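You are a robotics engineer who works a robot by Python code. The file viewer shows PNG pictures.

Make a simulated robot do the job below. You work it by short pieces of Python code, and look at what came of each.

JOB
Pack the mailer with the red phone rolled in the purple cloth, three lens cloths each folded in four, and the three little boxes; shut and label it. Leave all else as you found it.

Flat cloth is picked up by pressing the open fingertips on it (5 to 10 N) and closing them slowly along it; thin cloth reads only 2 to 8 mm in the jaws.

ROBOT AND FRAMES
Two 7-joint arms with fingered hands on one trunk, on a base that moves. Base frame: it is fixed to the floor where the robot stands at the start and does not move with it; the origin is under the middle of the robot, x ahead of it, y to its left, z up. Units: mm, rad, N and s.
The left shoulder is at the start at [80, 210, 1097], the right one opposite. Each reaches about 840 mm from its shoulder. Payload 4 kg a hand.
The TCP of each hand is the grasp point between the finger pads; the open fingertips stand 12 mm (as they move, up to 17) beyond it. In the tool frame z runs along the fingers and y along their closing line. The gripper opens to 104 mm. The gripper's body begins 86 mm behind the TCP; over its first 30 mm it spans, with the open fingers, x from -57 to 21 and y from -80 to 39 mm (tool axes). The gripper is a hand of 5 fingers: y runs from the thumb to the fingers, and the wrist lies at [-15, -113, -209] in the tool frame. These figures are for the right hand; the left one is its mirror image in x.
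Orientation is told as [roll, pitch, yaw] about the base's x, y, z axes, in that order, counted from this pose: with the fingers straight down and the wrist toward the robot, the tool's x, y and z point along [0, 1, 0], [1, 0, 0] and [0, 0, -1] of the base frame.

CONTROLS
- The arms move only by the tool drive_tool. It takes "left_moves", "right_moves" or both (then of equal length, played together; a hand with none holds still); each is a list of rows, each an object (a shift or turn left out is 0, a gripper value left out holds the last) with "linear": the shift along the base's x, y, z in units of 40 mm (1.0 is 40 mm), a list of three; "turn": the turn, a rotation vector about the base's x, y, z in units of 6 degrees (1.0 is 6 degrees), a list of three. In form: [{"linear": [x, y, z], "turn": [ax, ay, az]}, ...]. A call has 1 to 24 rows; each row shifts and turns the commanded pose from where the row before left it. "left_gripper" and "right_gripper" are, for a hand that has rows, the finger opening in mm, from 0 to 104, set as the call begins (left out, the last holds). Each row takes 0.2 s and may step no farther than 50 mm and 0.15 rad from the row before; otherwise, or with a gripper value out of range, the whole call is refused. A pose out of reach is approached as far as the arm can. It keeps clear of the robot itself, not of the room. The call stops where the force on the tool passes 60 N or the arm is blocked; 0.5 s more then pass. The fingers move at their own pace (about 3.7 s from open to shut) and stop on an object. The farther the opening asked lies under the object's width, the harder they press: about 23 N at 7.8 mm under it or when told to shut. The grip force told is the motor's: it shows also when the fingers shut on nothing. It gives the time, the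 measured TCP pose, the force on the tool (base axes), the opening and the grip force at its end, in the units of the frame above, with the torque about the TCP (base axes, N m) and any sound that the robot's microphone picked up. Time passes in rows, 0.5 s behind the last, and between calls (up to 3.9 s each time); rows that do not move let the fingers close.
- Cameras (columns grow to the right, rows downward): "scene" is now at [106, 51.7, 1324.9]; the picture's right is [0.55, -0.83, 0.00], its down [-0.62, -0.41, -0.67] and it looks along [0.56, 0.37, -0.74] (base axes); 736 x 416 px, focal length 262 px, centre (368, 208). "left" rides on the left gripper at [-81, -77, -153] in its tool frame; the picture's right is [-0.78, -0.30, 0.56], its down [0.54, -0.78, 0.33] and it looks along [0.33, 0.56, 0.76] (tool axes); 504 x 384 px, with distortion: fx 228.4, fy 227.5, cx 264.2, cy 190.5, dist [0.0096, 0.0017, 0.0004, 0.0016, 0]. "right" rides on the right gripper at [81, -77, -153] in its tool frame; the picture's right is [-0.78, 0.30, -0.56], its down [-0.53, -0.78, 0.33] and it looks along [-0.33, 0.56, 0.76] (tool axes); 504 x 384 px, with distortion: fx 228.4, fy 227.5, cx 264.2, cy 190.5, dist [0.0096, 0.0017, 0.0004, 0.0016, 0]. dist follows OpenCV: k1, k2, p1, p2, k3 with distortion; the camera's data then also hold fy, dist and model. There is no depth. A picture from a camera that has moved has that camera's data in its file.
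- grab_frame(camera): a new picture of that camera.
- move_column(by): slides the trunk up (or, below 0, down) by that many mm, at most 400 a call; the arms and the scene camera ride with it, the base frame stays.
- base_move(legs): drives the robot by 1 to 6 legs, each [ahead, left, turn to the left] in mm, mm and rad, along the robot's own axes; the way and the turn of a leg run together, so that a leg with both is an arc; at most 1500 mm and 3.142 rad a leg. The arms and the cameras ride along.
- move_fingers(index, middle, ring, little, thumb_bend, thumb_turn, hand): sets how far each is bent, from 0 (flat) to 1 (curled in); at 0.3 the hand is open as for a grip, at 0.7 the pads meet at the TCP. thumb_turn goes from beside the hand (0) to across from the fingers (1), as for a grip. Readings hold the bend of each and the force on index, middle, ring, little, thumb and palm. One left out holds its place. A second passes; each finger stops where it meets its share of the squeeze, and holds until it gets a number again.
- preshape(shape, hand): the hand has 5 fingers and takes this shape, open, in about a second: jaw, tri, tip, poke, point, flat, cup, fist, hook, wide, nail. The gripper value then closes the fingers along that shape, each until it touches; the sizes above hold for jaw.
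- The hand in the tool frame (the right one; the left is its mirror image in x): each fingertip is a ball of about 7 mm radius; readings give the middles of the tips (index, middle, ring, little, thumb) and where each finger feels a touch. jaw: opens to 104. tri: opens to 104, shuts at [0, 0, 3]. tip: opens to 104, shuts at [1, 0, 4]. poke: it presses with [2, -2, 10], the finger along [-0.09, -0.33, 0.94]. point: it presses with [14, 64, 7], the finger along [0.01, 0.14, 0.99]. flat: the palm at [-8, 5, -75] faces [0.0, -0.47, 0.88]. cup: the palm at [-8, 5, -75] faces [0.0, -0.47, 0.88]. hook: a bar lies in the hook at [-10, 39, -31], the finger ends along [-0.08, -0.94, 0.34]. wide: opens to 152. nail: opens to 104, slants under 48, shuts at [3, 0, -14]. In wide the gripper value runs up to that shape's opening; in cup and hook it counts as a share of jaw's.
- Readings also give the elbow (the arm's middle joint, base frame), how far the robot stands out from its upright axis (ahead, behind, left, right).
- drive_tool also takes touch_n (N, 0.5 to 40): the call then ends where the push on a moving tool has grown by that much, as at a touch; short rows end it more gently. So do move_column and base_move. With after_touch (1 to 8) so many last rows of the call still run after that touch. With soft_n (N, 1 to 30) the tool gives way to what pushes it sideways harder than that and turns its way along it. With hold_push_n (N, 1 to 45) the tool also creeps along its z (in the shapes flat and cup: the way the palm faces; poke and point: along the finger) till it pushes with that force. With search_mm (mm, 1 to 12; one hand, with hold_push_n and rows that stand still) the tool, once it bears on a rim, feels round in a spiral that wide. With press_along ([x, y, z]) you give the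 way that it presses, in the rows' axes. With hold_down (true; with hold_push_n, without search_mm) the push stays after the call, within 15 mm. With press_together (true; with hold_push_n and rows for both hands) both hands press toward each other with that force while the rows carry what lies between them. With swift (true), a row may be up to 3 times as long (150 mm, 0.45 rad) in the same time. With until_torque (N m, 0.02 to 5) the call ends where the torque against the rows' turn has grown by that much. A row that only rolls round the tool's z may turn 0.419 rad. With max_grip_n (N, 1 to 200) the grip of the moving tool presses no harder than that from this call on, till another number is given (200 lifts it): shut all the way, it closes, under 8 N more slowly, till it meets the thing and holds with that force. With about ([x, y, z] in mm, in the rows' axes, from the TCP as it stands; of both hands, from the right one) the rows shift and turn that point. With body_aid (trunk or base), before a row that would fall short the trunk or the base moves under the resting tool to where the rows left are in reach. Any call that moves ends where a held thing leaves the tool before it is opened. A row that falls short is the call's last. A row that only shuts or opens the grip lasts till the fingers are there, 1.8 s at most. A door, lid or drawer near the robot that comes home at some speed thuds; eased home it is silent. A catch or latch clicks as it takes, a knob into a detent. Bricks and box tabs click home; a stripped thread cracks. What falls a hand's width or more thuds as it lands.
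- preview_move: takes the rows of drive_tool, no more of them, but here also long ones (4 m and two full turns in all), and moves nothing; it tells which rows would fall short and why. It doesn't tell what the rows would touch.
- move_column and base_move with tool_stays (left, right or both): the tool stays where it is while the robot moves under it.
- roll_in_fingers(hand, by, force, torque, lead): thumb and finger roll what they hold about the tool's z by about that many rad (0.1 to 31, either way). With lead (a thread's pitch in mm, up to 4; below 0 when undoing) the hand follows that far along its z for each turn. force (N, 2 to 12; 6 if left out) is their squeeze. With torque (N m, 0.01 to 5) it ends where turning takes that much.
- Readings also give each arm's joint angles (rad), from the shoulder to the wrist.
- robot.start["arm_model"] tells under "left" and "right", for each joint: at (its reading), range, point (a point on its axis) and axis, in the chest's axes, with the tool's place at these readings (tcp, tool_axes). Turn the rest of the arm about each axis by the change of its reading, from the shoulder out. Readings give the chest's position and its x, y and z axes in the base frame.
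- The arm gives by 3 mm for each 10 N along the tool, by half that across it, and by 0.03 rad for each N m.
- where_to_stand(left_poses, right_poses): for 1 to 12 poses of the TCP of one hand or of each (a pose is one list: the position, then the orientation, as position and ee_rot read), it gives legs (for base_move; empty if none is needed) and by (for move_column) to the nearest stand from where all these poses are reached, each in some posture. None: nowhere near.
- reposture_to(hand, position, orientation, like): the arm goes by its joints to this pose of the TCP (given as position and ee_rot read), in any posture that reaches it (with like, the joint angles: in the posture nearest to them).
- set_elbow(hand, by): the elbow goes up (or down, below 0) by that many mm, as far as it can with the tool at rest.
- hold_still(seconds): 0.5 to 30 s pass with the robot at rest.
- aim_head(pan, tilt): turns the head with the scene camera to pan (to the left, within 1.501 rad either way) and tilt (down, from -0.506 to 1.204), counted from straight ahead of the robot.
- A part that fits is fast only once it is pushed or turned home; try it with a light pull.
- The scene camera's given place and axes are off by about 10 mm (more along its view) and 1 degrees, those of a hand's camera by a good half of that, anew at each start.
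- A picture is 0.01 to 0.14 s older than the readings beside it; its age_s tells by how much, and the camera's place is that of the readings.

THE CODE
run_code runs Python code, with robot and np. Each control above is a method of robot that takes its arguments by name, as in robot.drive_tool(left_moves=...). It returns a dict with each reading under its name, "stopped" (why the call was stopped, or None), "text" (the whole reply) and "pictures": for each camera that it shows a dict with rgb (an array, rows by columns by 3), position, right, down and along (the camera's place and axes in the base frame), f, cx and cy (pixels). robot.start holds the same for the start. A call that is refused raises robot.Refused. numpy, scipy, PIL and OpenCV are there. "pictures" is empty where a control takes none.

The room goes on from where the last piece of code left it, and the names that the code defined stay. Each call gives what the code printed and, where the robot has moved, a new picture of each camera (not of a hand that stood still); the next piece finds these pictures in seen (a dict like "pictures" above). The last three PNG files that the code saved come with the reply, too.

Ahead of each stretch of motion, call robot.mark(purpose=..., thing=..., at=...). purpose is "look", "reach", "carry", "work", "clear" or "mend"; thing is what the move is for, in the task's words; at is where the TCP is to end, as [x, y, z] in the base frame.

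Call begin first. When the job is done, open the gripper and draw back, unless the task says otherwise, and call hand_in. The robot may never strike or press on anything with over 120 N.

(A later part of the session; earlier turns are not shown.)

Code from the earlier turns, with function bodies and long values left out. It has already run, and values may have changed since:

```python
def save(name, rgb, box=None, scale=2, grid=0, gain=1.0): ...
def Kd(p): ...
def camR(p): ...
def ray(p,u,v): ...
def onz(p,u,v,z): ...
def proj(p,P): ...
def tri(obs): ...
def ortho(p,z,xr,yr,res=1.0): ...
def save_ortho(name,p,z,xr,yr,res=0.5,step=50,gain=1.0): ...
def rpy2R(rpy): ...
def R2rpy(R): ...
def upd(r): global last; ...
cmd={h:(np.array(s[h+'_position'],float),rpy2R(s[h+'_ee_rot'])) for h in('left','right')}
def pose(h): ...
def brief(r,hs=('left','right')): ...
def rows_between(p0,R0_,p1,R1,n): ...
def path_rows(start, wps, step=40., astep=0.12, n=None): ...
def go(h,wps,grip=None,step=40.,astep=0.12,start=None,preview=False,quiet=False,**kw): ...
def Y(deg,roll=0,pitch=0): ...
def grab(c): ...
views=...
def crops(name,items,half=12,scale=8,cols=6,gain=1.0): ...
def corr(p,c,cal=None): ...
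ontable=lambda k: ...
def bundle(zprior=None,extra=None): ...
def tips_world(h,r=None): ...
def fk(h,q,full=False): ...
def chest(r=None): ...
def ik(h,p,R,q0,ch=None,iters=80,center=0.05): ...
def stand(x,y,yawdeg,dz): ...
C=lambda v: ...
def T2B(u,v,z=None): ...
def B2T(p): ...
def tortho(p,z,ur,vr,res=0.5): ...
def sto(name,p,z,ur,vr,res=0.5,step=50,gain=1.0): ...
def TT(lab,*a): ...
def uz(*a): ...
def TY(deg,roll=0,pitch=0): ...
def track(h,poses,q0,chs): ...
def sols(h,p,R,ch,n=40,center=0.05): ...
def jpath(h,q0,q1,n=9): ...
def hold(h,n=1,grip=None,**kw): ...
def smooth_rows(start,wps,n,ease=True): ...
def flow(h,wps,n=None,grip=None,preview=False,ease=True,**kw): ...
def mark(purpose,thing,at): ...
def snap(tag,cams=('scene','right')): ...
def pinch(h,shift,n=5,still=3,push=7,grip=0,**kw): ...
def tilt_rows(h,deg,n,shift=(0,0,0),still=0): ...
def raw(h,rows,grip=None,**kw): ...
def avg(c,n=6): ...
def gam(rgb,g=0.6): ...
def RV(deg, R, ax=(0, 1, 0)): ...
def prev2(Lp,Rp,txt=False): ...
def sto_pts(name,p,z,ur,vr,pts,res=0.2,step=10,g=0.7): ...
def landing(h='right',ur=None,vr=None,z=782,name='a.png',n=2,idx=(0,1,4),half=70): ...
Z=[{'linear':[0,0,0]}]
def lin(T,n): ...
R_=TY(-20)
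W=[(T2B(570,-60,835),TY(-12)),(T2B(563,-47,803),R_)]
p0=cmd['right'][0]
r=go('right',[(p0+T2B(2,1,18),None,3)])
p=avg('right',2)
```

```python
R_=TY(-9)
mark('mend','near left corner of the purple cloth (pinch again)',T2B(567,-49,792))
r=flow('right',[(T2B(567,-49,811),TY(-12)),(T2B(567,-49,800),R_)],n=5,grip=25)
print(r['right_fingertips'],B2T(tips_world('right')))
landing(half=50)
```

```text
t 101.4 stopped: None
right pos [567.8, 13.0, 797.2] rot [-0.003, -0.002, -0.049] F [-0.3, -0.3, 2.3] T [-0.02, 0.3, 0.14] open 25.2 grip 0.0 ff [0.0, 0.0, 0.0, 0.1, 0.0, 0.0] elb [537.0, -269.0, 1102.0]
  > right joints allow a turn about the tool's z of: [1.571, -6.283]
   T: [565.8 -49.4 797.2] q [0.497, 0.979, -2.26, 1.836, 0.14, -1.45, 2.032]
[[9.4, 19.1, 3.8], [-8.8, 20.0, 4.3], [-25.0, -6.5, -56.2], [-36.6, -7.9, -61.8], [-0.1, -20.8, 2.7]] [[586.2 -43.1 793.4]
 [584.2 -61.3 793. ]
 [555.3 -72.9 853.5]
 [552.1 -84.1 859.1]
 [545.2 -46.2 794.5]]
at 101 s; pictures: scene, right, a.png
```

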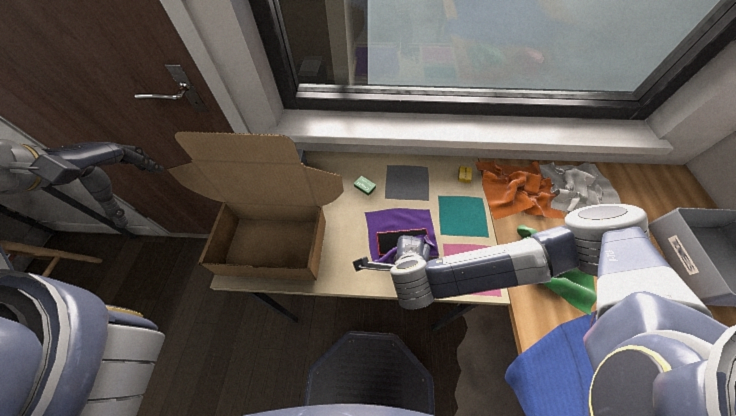

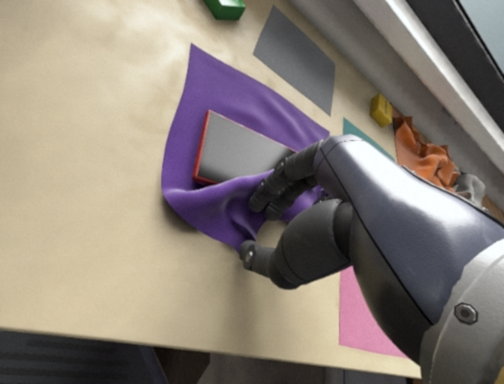

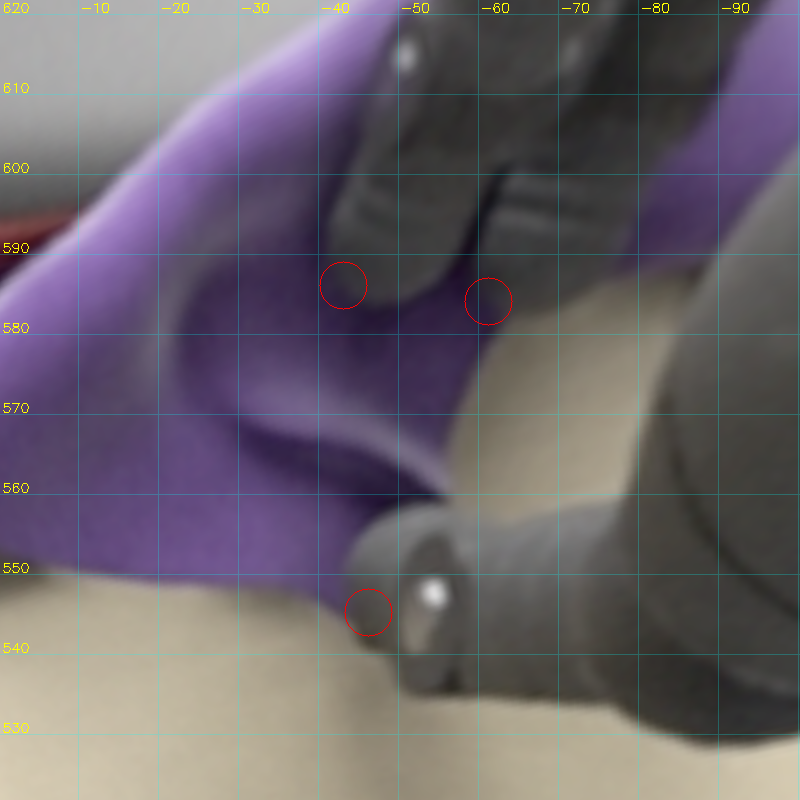

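```python
r=raw('right',lin((1,3,-4),2)+Z*3,hold_push_n=8)
r=raw('right',Z*7,grip=0,hold_push_n=8,max_grip_n=6)
p=avg('right',2); save('b.png',gam(p['rgb']),(160,130,340,310),4,grid=20)
p0=cmd['right'][0]
r=go('right',[(p0+T2B(2,1,18),None,3)])
print(r['right_fingertips'])
p=avg('right',2); save('c.png',gam(p['rgb']),(160,130,340,310),4,grid=20)
```

```text
t 102.9 stopped: None
right pos [569.2, 15.9, 792.2] rot [-0.002, -0.007, -0.05] F [0.2, 0.2, 6.5] T [-0.19, -0.02, 0.05] open 26.7 grip 6.2 ff [0.0, 0.1, 0.0, 0.0, 0.0, 0.0] elb [536.0, -266.0, 1099.0]
  > right joints allow a turn about the tool's z of: [1.571, -6.283]
   tips [[7.5, 17.2, 3.1], [-7.6, 17.9, 2.9], [-25.0, -6.5, -56.2], [-37.0, -8.4, -63.0], [0.2, -18.5, 1.6]] touch None 
   T: [567.5 -46.7 792.2]
t 104.7 stopped: None
right pos [570.4, 16.4, 791.9] rot [0.002, -0.005, -0.044] F [1.7, 0.0, 8.8] T [-0.11, 0.13, 0.02] open 7.0 grip 6.0 ff [0.1, 0.0, 0.1, 0.0, 0.0, 0.0] elb [536.0, -267.0, 1100.0]
  > right joints allow a turn about the tool's z of: [1.571, -6.283]
   tips [[8.2, 7.9, 3.0], [-8.7, 7.7, 2.7], [-24.5, -5.0, -66.0], [-37.3, -6.4, -70.5], [0.6, -6.0, 0.0]] touch None 
   T: [568.8 -46.3 791.9]
t 105.8 stopped: None
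right pos [570.1, 16.9, 807.5] rot [-0.002, 0.0, -0.042] F [3.2, -0.2, 1.3] T [-0.06, 0.53, 0.07] open 5.8 grip 5.6 ff [0.0, 0.0, 0.1, 0.1, 0.0, 0.1] elb [538.0, -270.0, 1104.0]
  > right joints allow a turn about the tool's z of: [1.396, -6.283]
[[8.2, 7.9, 3.0], [-8.9, 6.3, 2.6], [-24.5, -5.0, -66.0], [-37.3, -6.4, -70.5], [0.6, -6.0, 0.0]]
at 106 s; pictures: scene, right, b.png, c.png
```

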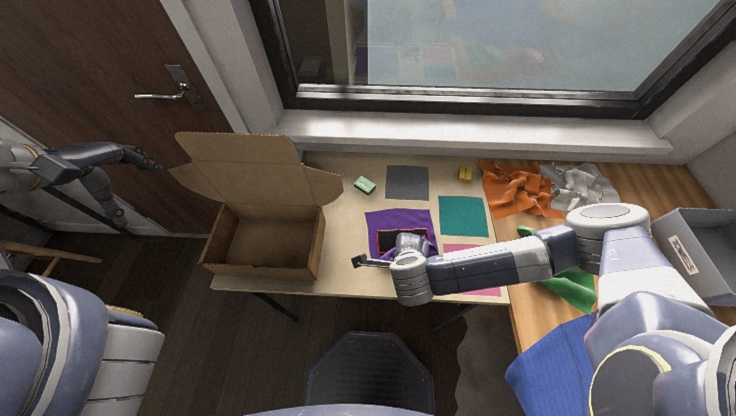

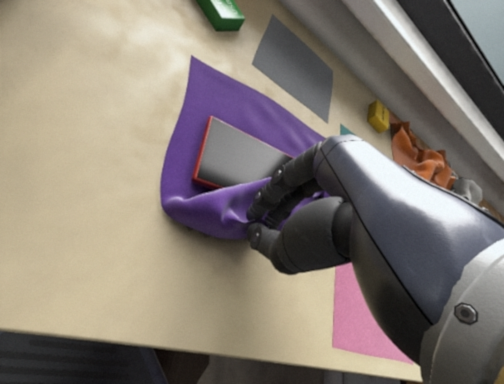

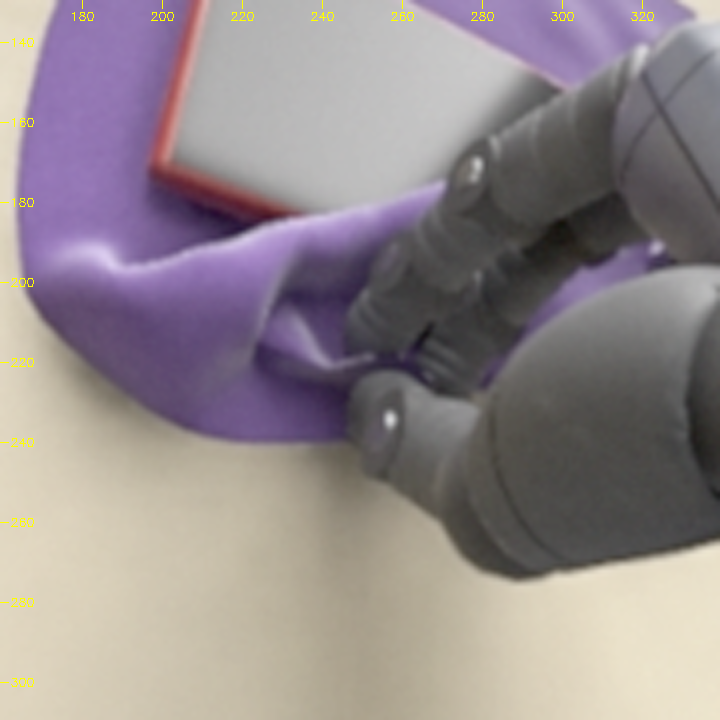

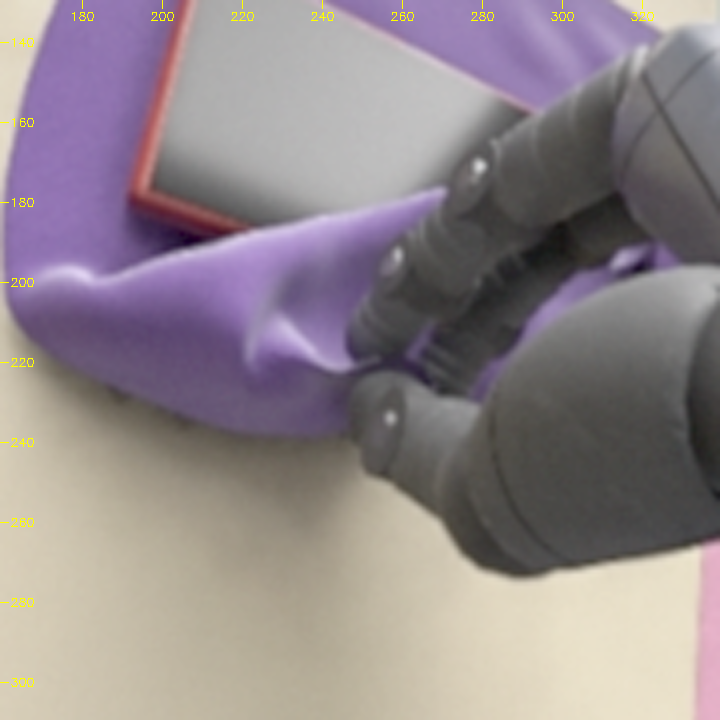

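```python
mark('work','turn the left corner of the purple cloth over the phone',T2B(648,5,811))
W=[(T2B(577,-38,832),TY(-14)),(T2B(601,-20,848),TY(-24)),(T2B(630,-3,834),TY(-33)),(T2B(648,5,812),TY(-38))]
if flow('right',W,n=12,preview=True):
    r=flow('right',W,n=12)
    snap(17)
    save('a.png',gam(views['R17'][1]['rgb']),(120,40,420,330),3.5,grid=20)
    save('b.png',gam(views['S17'][1]['rgb']),(340,195,460,290),9,grid=10)
```

```text
12 rows, max step 13 mm 0.048 rad: every row is in reach
t 108.5 stopped: None
right pos [641.9, 75.4, 808.6] rot [-0.003, -0.002, -0.546] F [-1.0, -0.6, 1.1] T [0.04, -0.03, 0.19] open 5.8 grip 5.4 ff [0.1, 0.0, 0.0, 0.0, 0.0, 0.1] elb [540.0, -175.0, 1071.0]
  > right joints allow a turn about the tool's z of: [1.571, -1.92]
   T: [646.3   4.5 808.6] q [0.099, 0.883, -1.71, 1.398, 0.34, -1.688, 2.107]
at 109 s; pictures: scene, right, a.png, b.png
```

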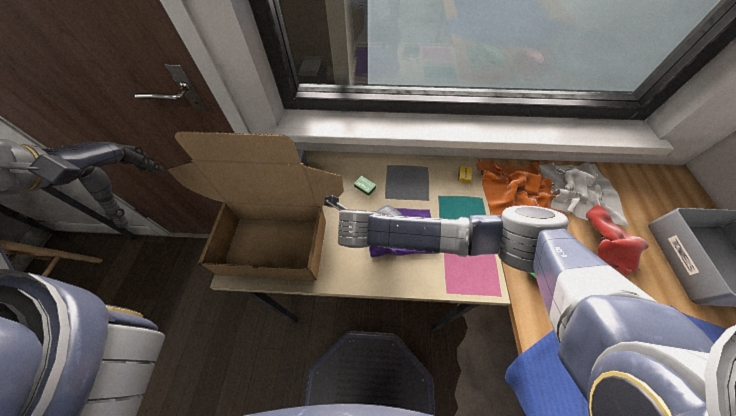

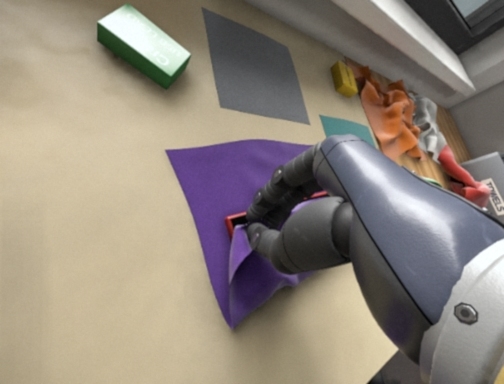

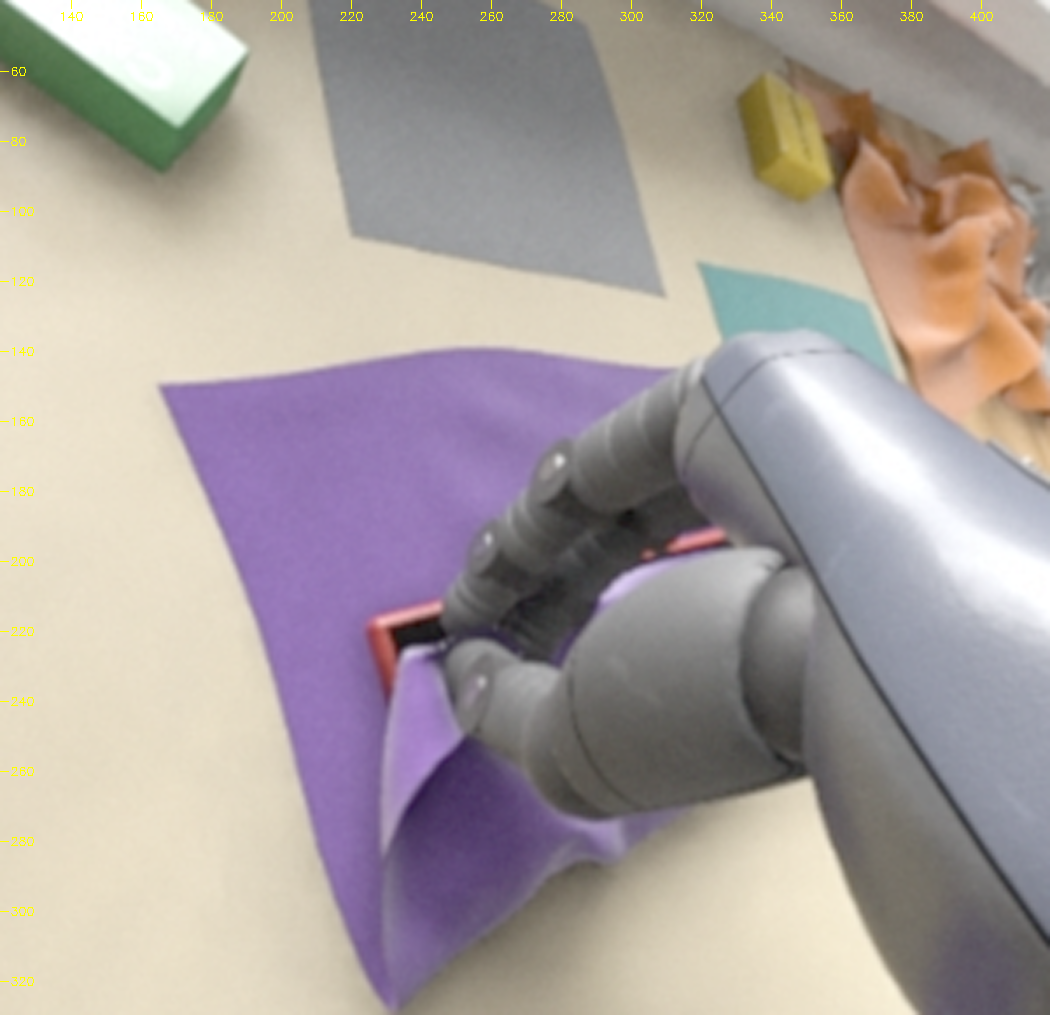

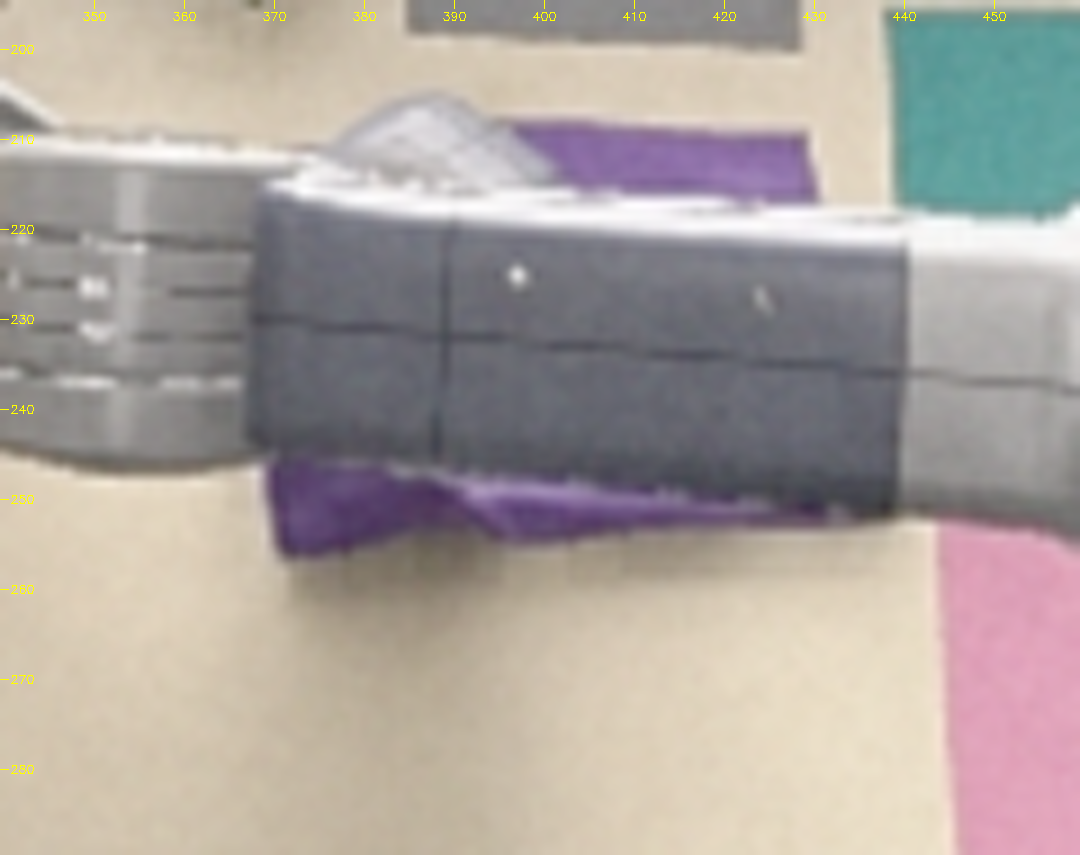

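```python
r=raw('right',lin((3,8,-1),2),)
mark('clear','purple cloth',T2B(650,10,840))
r=raw('right',Z*3,grip=26)
p0=cmd['right'][0]
mark('reach','far end of the purple cloth',T2B(725,-112,792))
r=flow('right',[(p0+T2B(0,0,24),None),(T2B(670,-50,860),TY(10)),(T2B(700,-115,865),TY(60))],n=18)
snap(18)
save('a.png',gam(views['R18'][1]['rgb']),(40,60,340,350),3.5,grid=20)
sto('b.png',C('R18'),783,(520,800),(-200,120),0.35,step=20,gain=1.4)
sto('c.png',C('S18'),783,(520,800),(-200,120),0.35,step=20,gain=1.4)
```

```text
t 109.2 stopped: None
right pos [643.8, 84.0, 807.6] rot [-0.005, -0.002, -0.555] F [-0.1, -1.6, 0.5] T [0.2, -0.07, 0.22] open 5.8 grip 6.0 ff [0.0, 0.0, 0.1, 0.0, 0.0, 0.1] elb [540.0, -165.0, 1071.0]
  > right joints allow a turn about the tool's z of: [1.571, -1.92]
   tips [[8.2, 7.9, 3.0], [-8.9, 6.3, 2.6], [-24.5, -5.0, -66.0], [-37.3, -6.4, -70.5], [0.6, -6.0, 0.0]] touch None 
   T: [649.1  12.8 807.6]
t 110.7 stopped: None
right pos [643.8, 83.7, 807.8] rot [-0.005, -0.002, -0.555] F [-0.1, -1.4, 0.5] T [0.21, -0.08, 0.22] open 24.8 grip 0.1 ff [0.0, 0.1, 0.1, 0.0, 0.0, 0.0] elb [540.0, -166.0, 1071.0]
  > right joints allow a turn about the tool's z of: [1.571, -1.92]
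   tips [[9.5, 19.7, 3.8], [-8.6, 20.1, 4.3], [-25.6, -7.2, -55.5], [-35.7, -8.4, -62.0], [0.3, -20.0, 2.8]] touch None 
   T: [649.1  12.5 807.8]
t 115.5 stopped: None
right pos [708.2, -37.1, 864.5] rot [-0.002, 0.002, 1.155] F [0.3, 1.6, 0.1] T [-0.26, 0.12, 0.09] open 24.8 grip 0.1 ff [0.1, 0.0, 0.0, 0.0, 0.0, 0.0] elb [571.0, -285.0, 1322.0]
  > right joints allow a turn about the tool's z of: [3.316, -6.283]
   T: [ 699.9 -114.6  864.5] q [0.518, 1.728, -2.553, 1.503, 0.323, 0.199, 1.344]
at 115 s; pictures: scene, right, a.png, b.png, c.png
```

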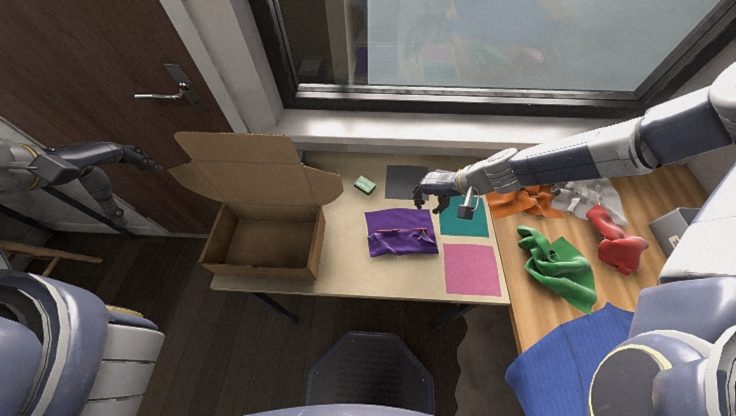

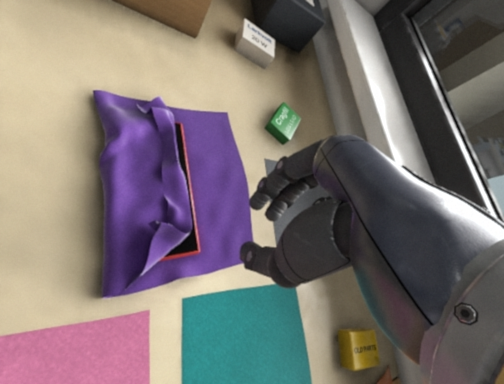

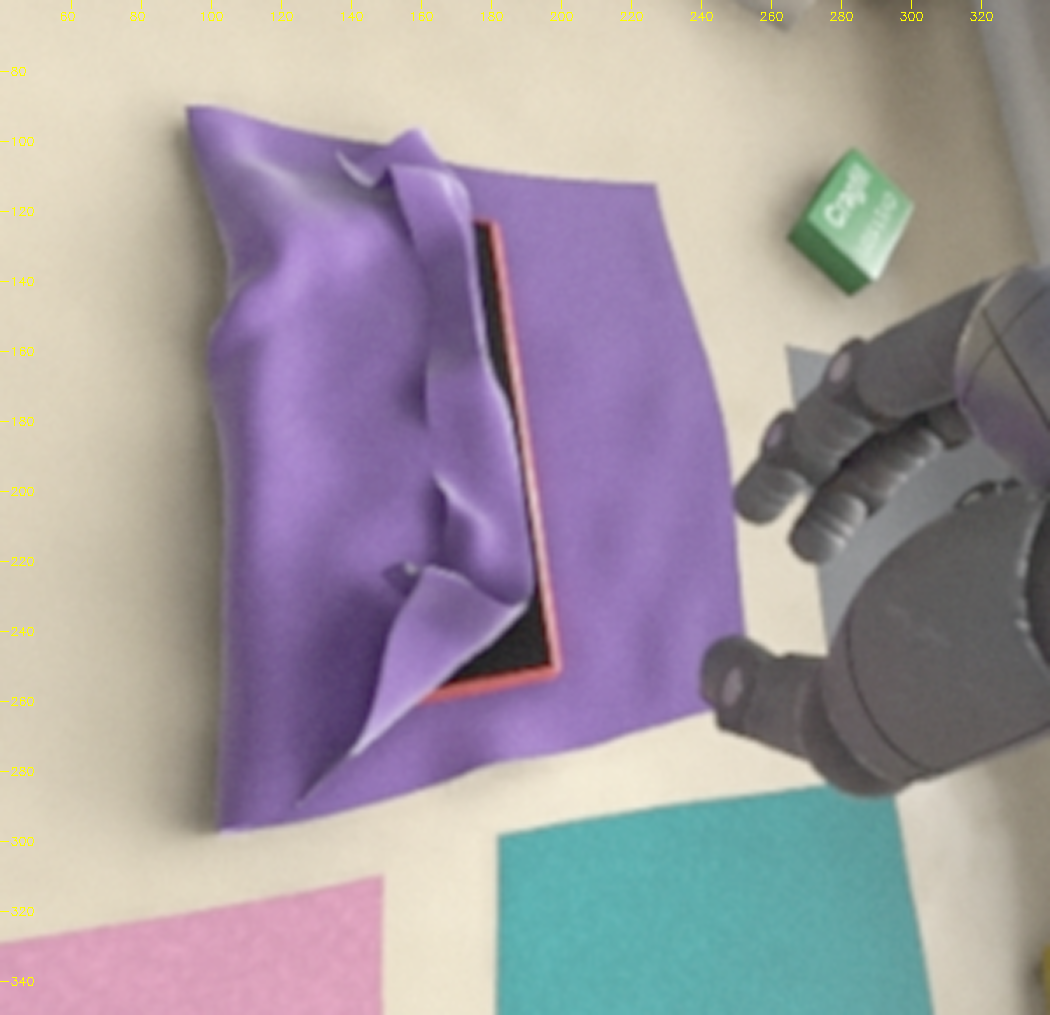

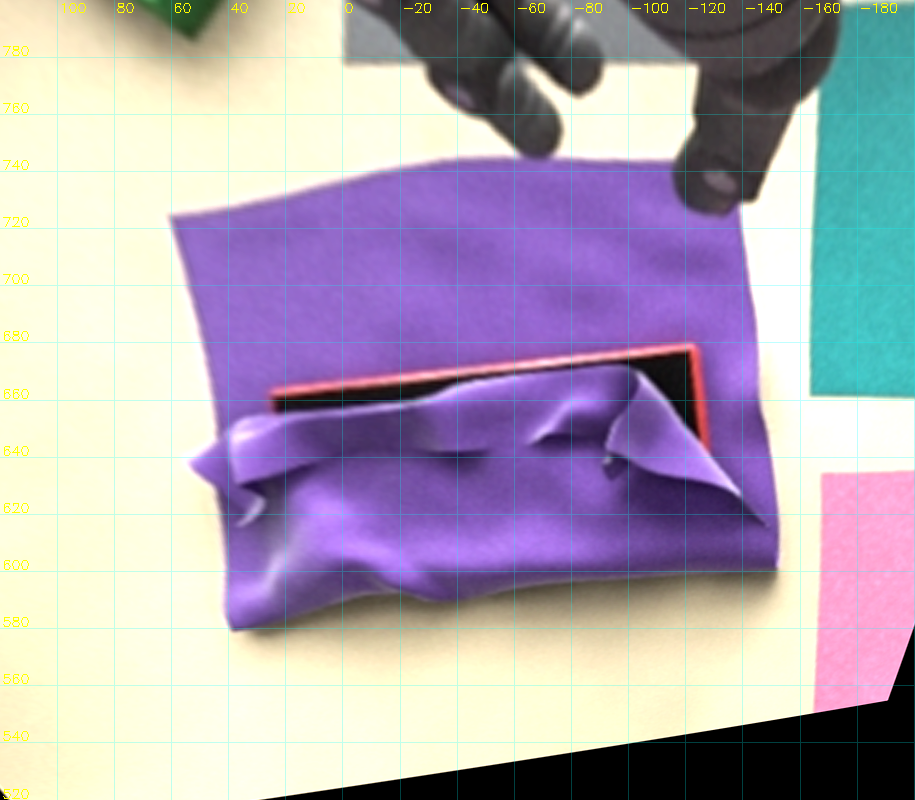

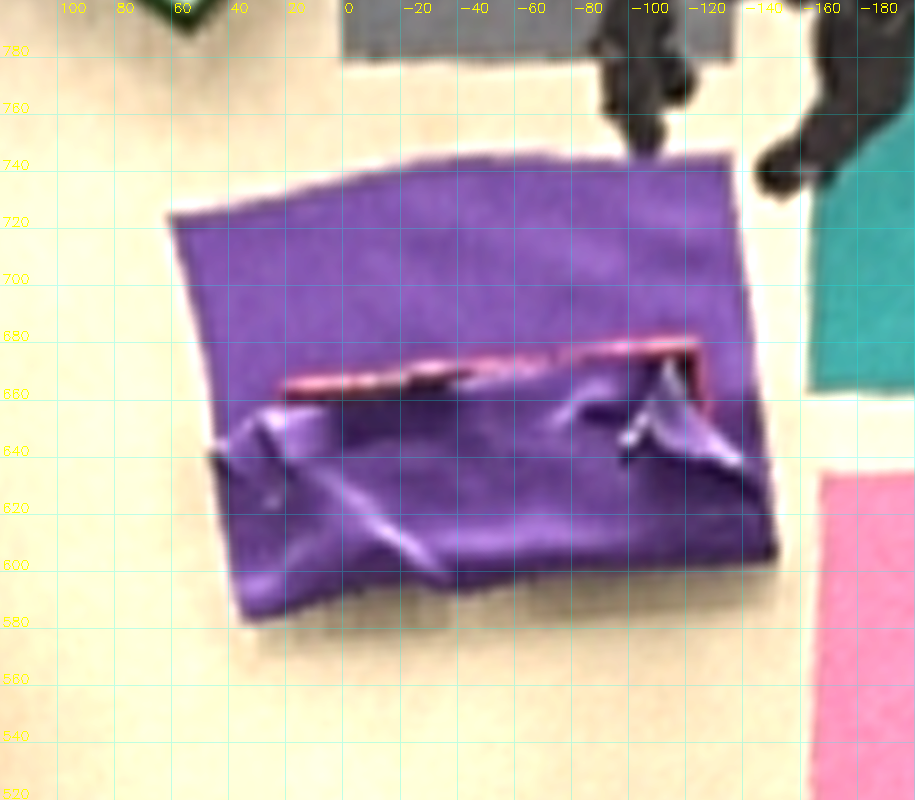

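```python
r=upd(robot.preshape(shape='tip',hand='right')); brief(r,('right',)); print(r['right_fingertips'],r['right_bend'])
R_=TY(90)
W=[(T2B(728,-111,835),TY(82)),(T2B(738,-108,800),R_)]
if flow('right',W,n=12,preview=True):
    r=flow('right',W,n=12,grip=29)
    print(r['right_fingertips'],B2T(tips_world('right')))
    landing(half=50,idx=(0,4))
```

```text
t 116.4 stopped: None
right pos [708.3, -37.0, 864.5] rot [-0.002, 0.0, 1.155] F [0.3, 1.4, 0.2] T [-0.24, 0.12, 0.08] open 98.0 grip 0.1 ff [0.1, 0.0, 0.0, 0.0, 0.0, 0.0] elb [571.0, -285.0, 1322.0]
[[-0.2, 56.9, 3.0], [-9.1, -4.1, -45.0], [-25.6, -7.2, -55.5], [-35.7, -8.4, -62.0], [0.3, -59.3, 1.3]] [0.31, 0.91, 0.95, 0.96, 0.31, 0.97]
12 rows, max step 13 mm 0.049 rad: every row is in reach
t 119.3 stopped: None
right pos [745.0, -25.9, 799.6] rot [0.003, -0.003, 1.681] F [1.4, -1.1, -0.4] T [0.06, 0.26, 0.23] open 26.6 grip 0.0 ff [0.0, 0.1, 0.0, 0.0, 0.0, 0.0] elb [585.0, -259.0, 1213.0]
  > right joints allow a turn about the tool's z of: [3.84, -0.873]
   T: [ 737.7 -107.5  799.6] q [0.408, 1.367, -2.358, 0.86, -0.271, 0.806, 1.326]
[[-0.5, 20.8, 4.4], [-9.2, -4.9, -46.7], [-25.0, -7.2, -54.2], [-36.7, -8.0, -61.8], [-0.2, -22.2, 2.9]] [[ 738.1  -86.7  795.3]
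 [ 747.  -112.5  846.3]
 [ 762.8 -114.9  853.7]
 [ 774.5 -115.7  861.3]
 [ 737.9 -129.7  796.6]]
at 119 s; pictures: scene, right, a.png
```

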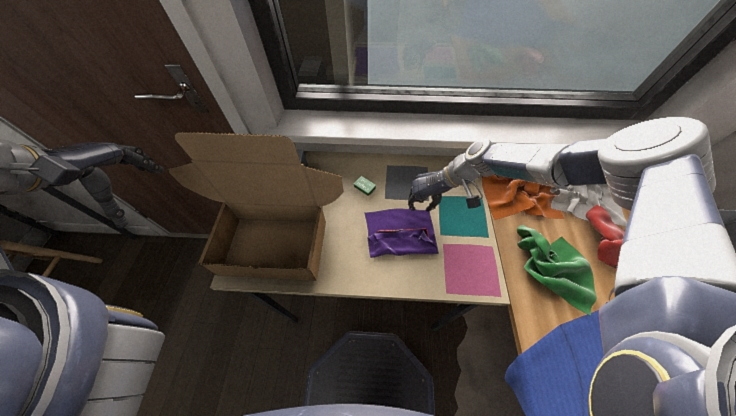

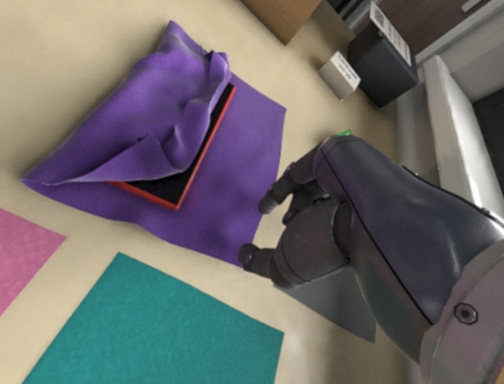

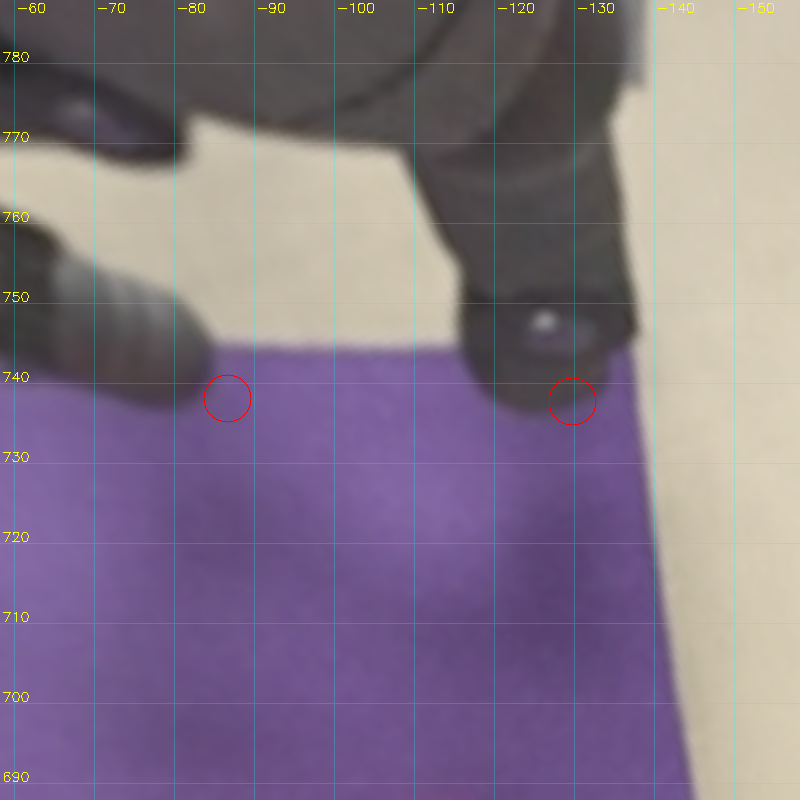

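```python
mark('work','lay the far right corner of the purple cloth over the phone',T2B(622,-130,818))
r=raw('right',lin((0,0,-6),2)+Z*3,hold_push_n=7)
r=raw('right',Z*8,grip=0,hold_push_n=7,max_grip_n=6)
p=avg('right',2); save('b.png',gam(p['rgb']),(160,130,340,310),4,grid=20)
p0=cmd['right'][0]
r=go('right',[(p0+T2B(-3,0,18),None,3)])
print(r['right_fingertips'])
p=avg('right',2); save('c.png',gam(p['rgb']),(160,130,340,310),4,grid=20)
```

```text
t 120.9 stopped: None
right pos [745.3, -24.8, 792.1] rot [0.003, -0.005, 1.681] F [0.2, -0.5, 5.7] T [0.1, 0.15, 0.08] open 31.3 grip 0.0 ff [0.8, 0.1, 0.0, 0.0, 0.0, 0.0] elb [585.0, -256.0, 1205.0]
  > right joints allow a turn about the tool's z of: [3.84, -0.698]
   tips [[-0.5, 20.8, 4.4], [-9.2, -4.9, -46.7], [-25.0, -7.2, -54.2], [-36.7, -8.0, -61.8], [0.1, -22.6, 2.4]] touch [[2.8, 23.2, 12.1], None, None, None, None] 
   T: [ 738.1 -106.4  792.1]
t 124.6 stopped: None
right pos [745.2, -25.4, 792.9] rot [0.002, -0.002, 1.681] F [-0.3, -0.1, 8.3] T [-0.29, 0.21, 0.08] open 0.0 grip 6.1 ff [0.0, 0.1, 0.0, 0.0, 1.8, 0.1] elb [585.0, -256.0, 1206.0]
  > right joints allow a turn about the tool's z of: [3.84, -0.698]
   tips [[0.6, 5.6, 5.7], [-8.8, -3.5, -59.7], [-24.9, -3.8, -65.7], [-36.6, -5.4, -70.5], [-0.3, -7.3, 3.5]] touch [None, None, None, None, [2.9, -11.7, 13.1]] 
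   T: [ 737.9 -107.   792.9]
t 125.6 stopped: None
right pos [741.8, -25.9, 807.5] rot [0.003, -0.002, 1.681] F [-0.4, -0.9, 0.7] T [0.08, 0.01, 0.01] open 0.0 grip 5.9 ff [0.0, 0.0, 0.1, 0.1, 0.0, 0.0] elb [580.0, -271.0, 1212.0]
  > right joints allow a turn about the tool's z of: [0.873, -0.873]
[[0.6, 5.6, 5.7], [-8.8, -3.5, -59.7], [-24.9, -3.8, -65.7], [-36.6, -5.4, -70.5], [-0.3, -7.3, 3.5]]
at 126 s; pictures: scene, right, b.png, c.png
```

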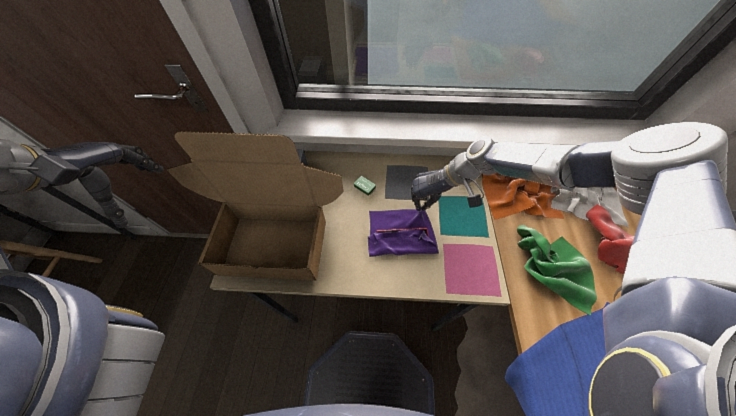

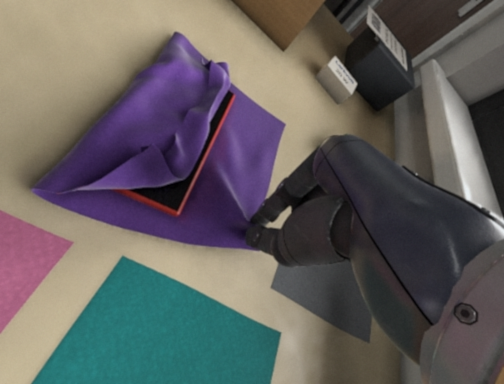

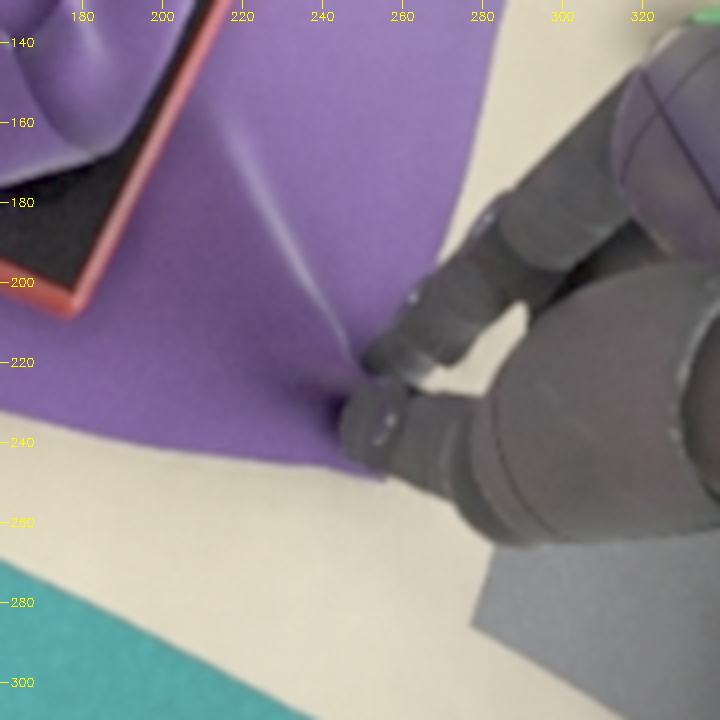

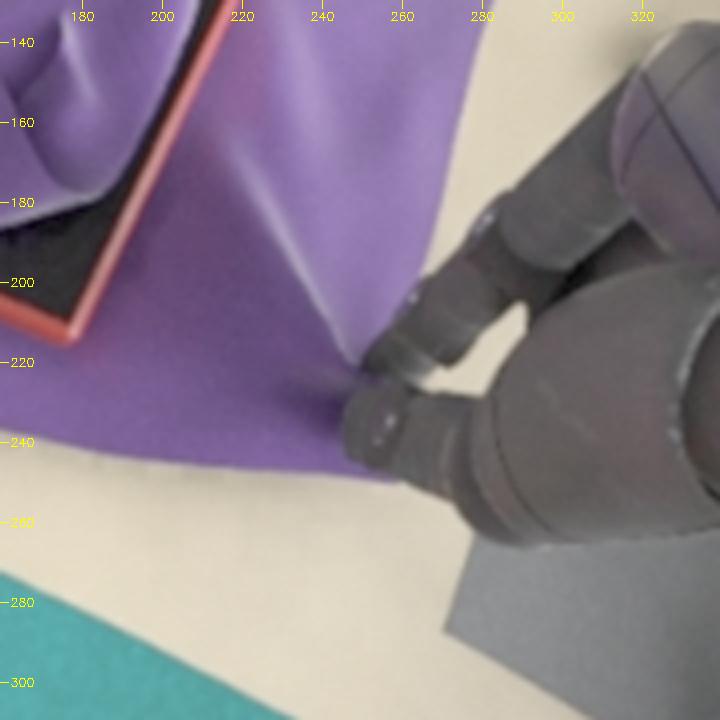

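```python
R6=TY(94)
W=[(T2B(724,-107,828),RV(-5,R_)),(T2B(698,-109,846),RV(-14,R6)),(T2B(668,-112,850),RV(-24,R6)),(T2B(641,-115,838),RV(-33,R6)),(T2B(622,-118,816),RV(-40,R6))]
if flow('right',W,n=15,preview=True):
    r=flow('right',W,n=15)
    snap(19)
    save('a.png',gam(views['R19'][1]['rgb']),(120,60,420,330),3.5,grid=20)
    save('b.png',gam(views['S19'][1]['rgb']),(340,195,460,290),9,grid=10)
```

```text
15 rows, max step 12 mm 0.052 rad: every row is in reach
t 129.0 stopped: None
right pos [631.0, -49.5, 813.4] rot [-0.691, 0.044, 1.737] F [-0.3, 0.2, 1.9] T [-0.19, -0.07, 0.1] open 0.0 grip 5.9 ff [0.0, 0.0, 0.0, 0.0, 0.1, 0.0] elb [480.0, -392.0, 1191.0]
  > right joints allow a turn about the tool's z of: [0.698, -0.349]
   T: [ 621.8 -118.4  813.4] q [1.0, 1.285, -2.503, 1.765, -0.925, -0.222, 1.061]
at 129 s; pictures: scene, right, a.png, b.png
```

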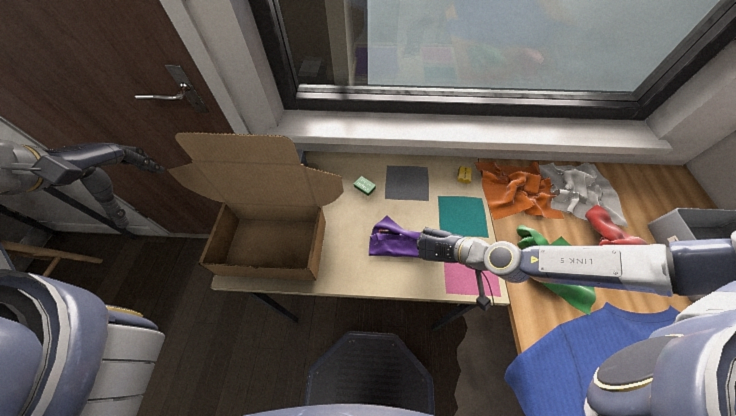

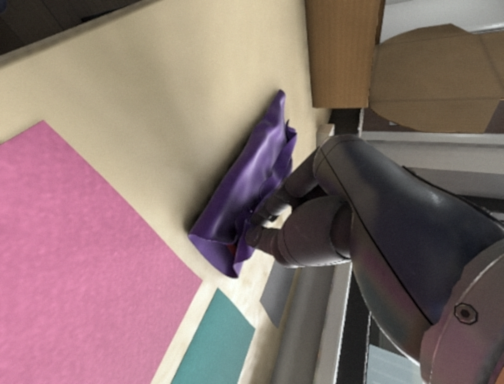

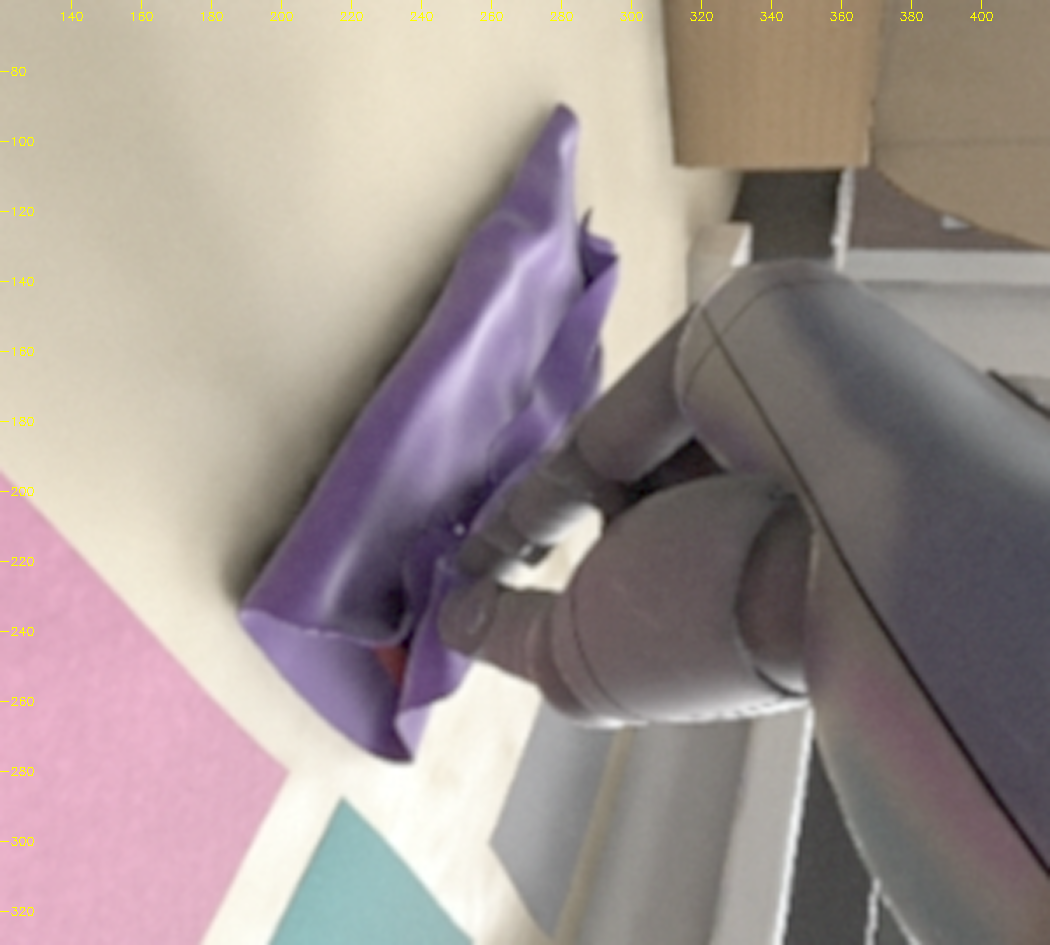

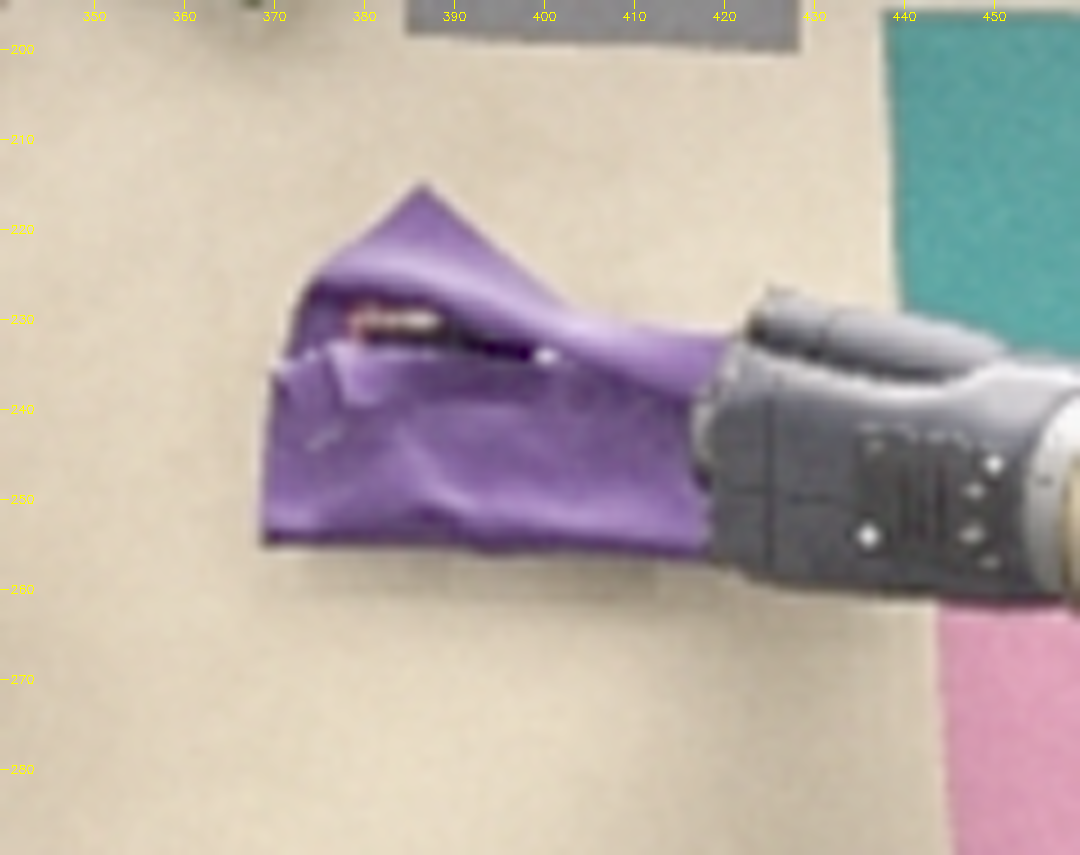

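```python
r=raw('right',lin((-1,0,-5),1))
mark('clear','purple cloth',T2B(615,-118,840))
r=raw('right',Z*3,grip=27)
p0=cmd['right'][0]
mark('reach','far left corner of the purple cloth',T2B(705,-25,792))
r=flow('right',[(p0+T2B(-12,0,22),None),(T2B(650,-90,860),RV(-15,TY(90))),(T2B(700,-55,860),TY(85))],n=12)
snap(20)
save('a.png',gam(views['R20'][1]['rgb']),(60,60,360,350),3.5,grid=20)
sto('b.png',C('R20'),783,(540,780),(-180,100),0.3,step=20,gain=1.4)
sto('c.png',C('S20'),783,(540,780),(-180,100),0.3,step=20,gain=1.4)
```

```text
t 129.7 stopped: None
right pos [629.7, -50.0, 807.6] rot [-0.691, 0.044, 1.737] F [0.1, 1.8, 1.9] T [-0.33, -0.05, 0.07] open 0.0 grip 5.7 ff [0.1, 0.0, 0.0, 0.1, 0.1, 0.1] elb [476.0, -393.0, 1185.0]
  > right joints allow a turn about the tool's z of: [0.524, -0.349]
   tips [[0.6, 5.6, 5.7], [-8.8, -3.5, -59.7], [-24.9, -3.8, -65.7], [-36.6, -5.4, -70.5], [-1.4, -8.0, 3.3]] touch None 
   T: [ 620.4 -118.8  807.6]
t 131.4 stopped: None
right pos [629.7, -49.7, 808.3] rot [-0.698, 0.044, 1.737] F [-1.4, 2.1, 1.5] T [-0.44, -0.14, -0.06] open 27.1 grip 3.5 ff [0.1, 0.0, 0.0, 0.1, 0.1, 0.0] elb [475.0, -394.0, 1184.0]
  > right joints allow a turn about the tool's z of: [0.524, -0.349]
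   tips [[1.0, 14.6, 1.6], [-9.3, -4.5, -51.0], [-24.3, -7.0, -59.0], [-35.1, -7.9, -66.3], [0.8, -12.7, 0.9]] touch None 
   T: [ 620.4 -118.5  808.3]
t 132.4 stopped: stopped in row 3 (right hand): the held thing left the tool; the commanded pose is now the measured one
right pos [619.0, -49.9, 836.8] rot [-0.637, 0.037, 1.73] F [0.5, 1.4, 2.8] T [-0.53, 0.06, 0.12] open 26.8 grip 0.0 ff [0.1, 0.1, 0.0, 0.1, 0.0, 0.1] elb [494.0, -390.0, 1226.0]
  > right joints allow a turn about the tool's z of: [0.698, -0.349]
  > stopped in row 3 (right hand): the held thing left the tool; the commanded pose is now the measured one
   T: [ 609.8 -117.5  836.8] q [0.96, 1.4, -2.519, 1.864, -0.799, -0.243, 1.072]
at 132 s; pictures: scene, right, a.png, b.png, c.png
```

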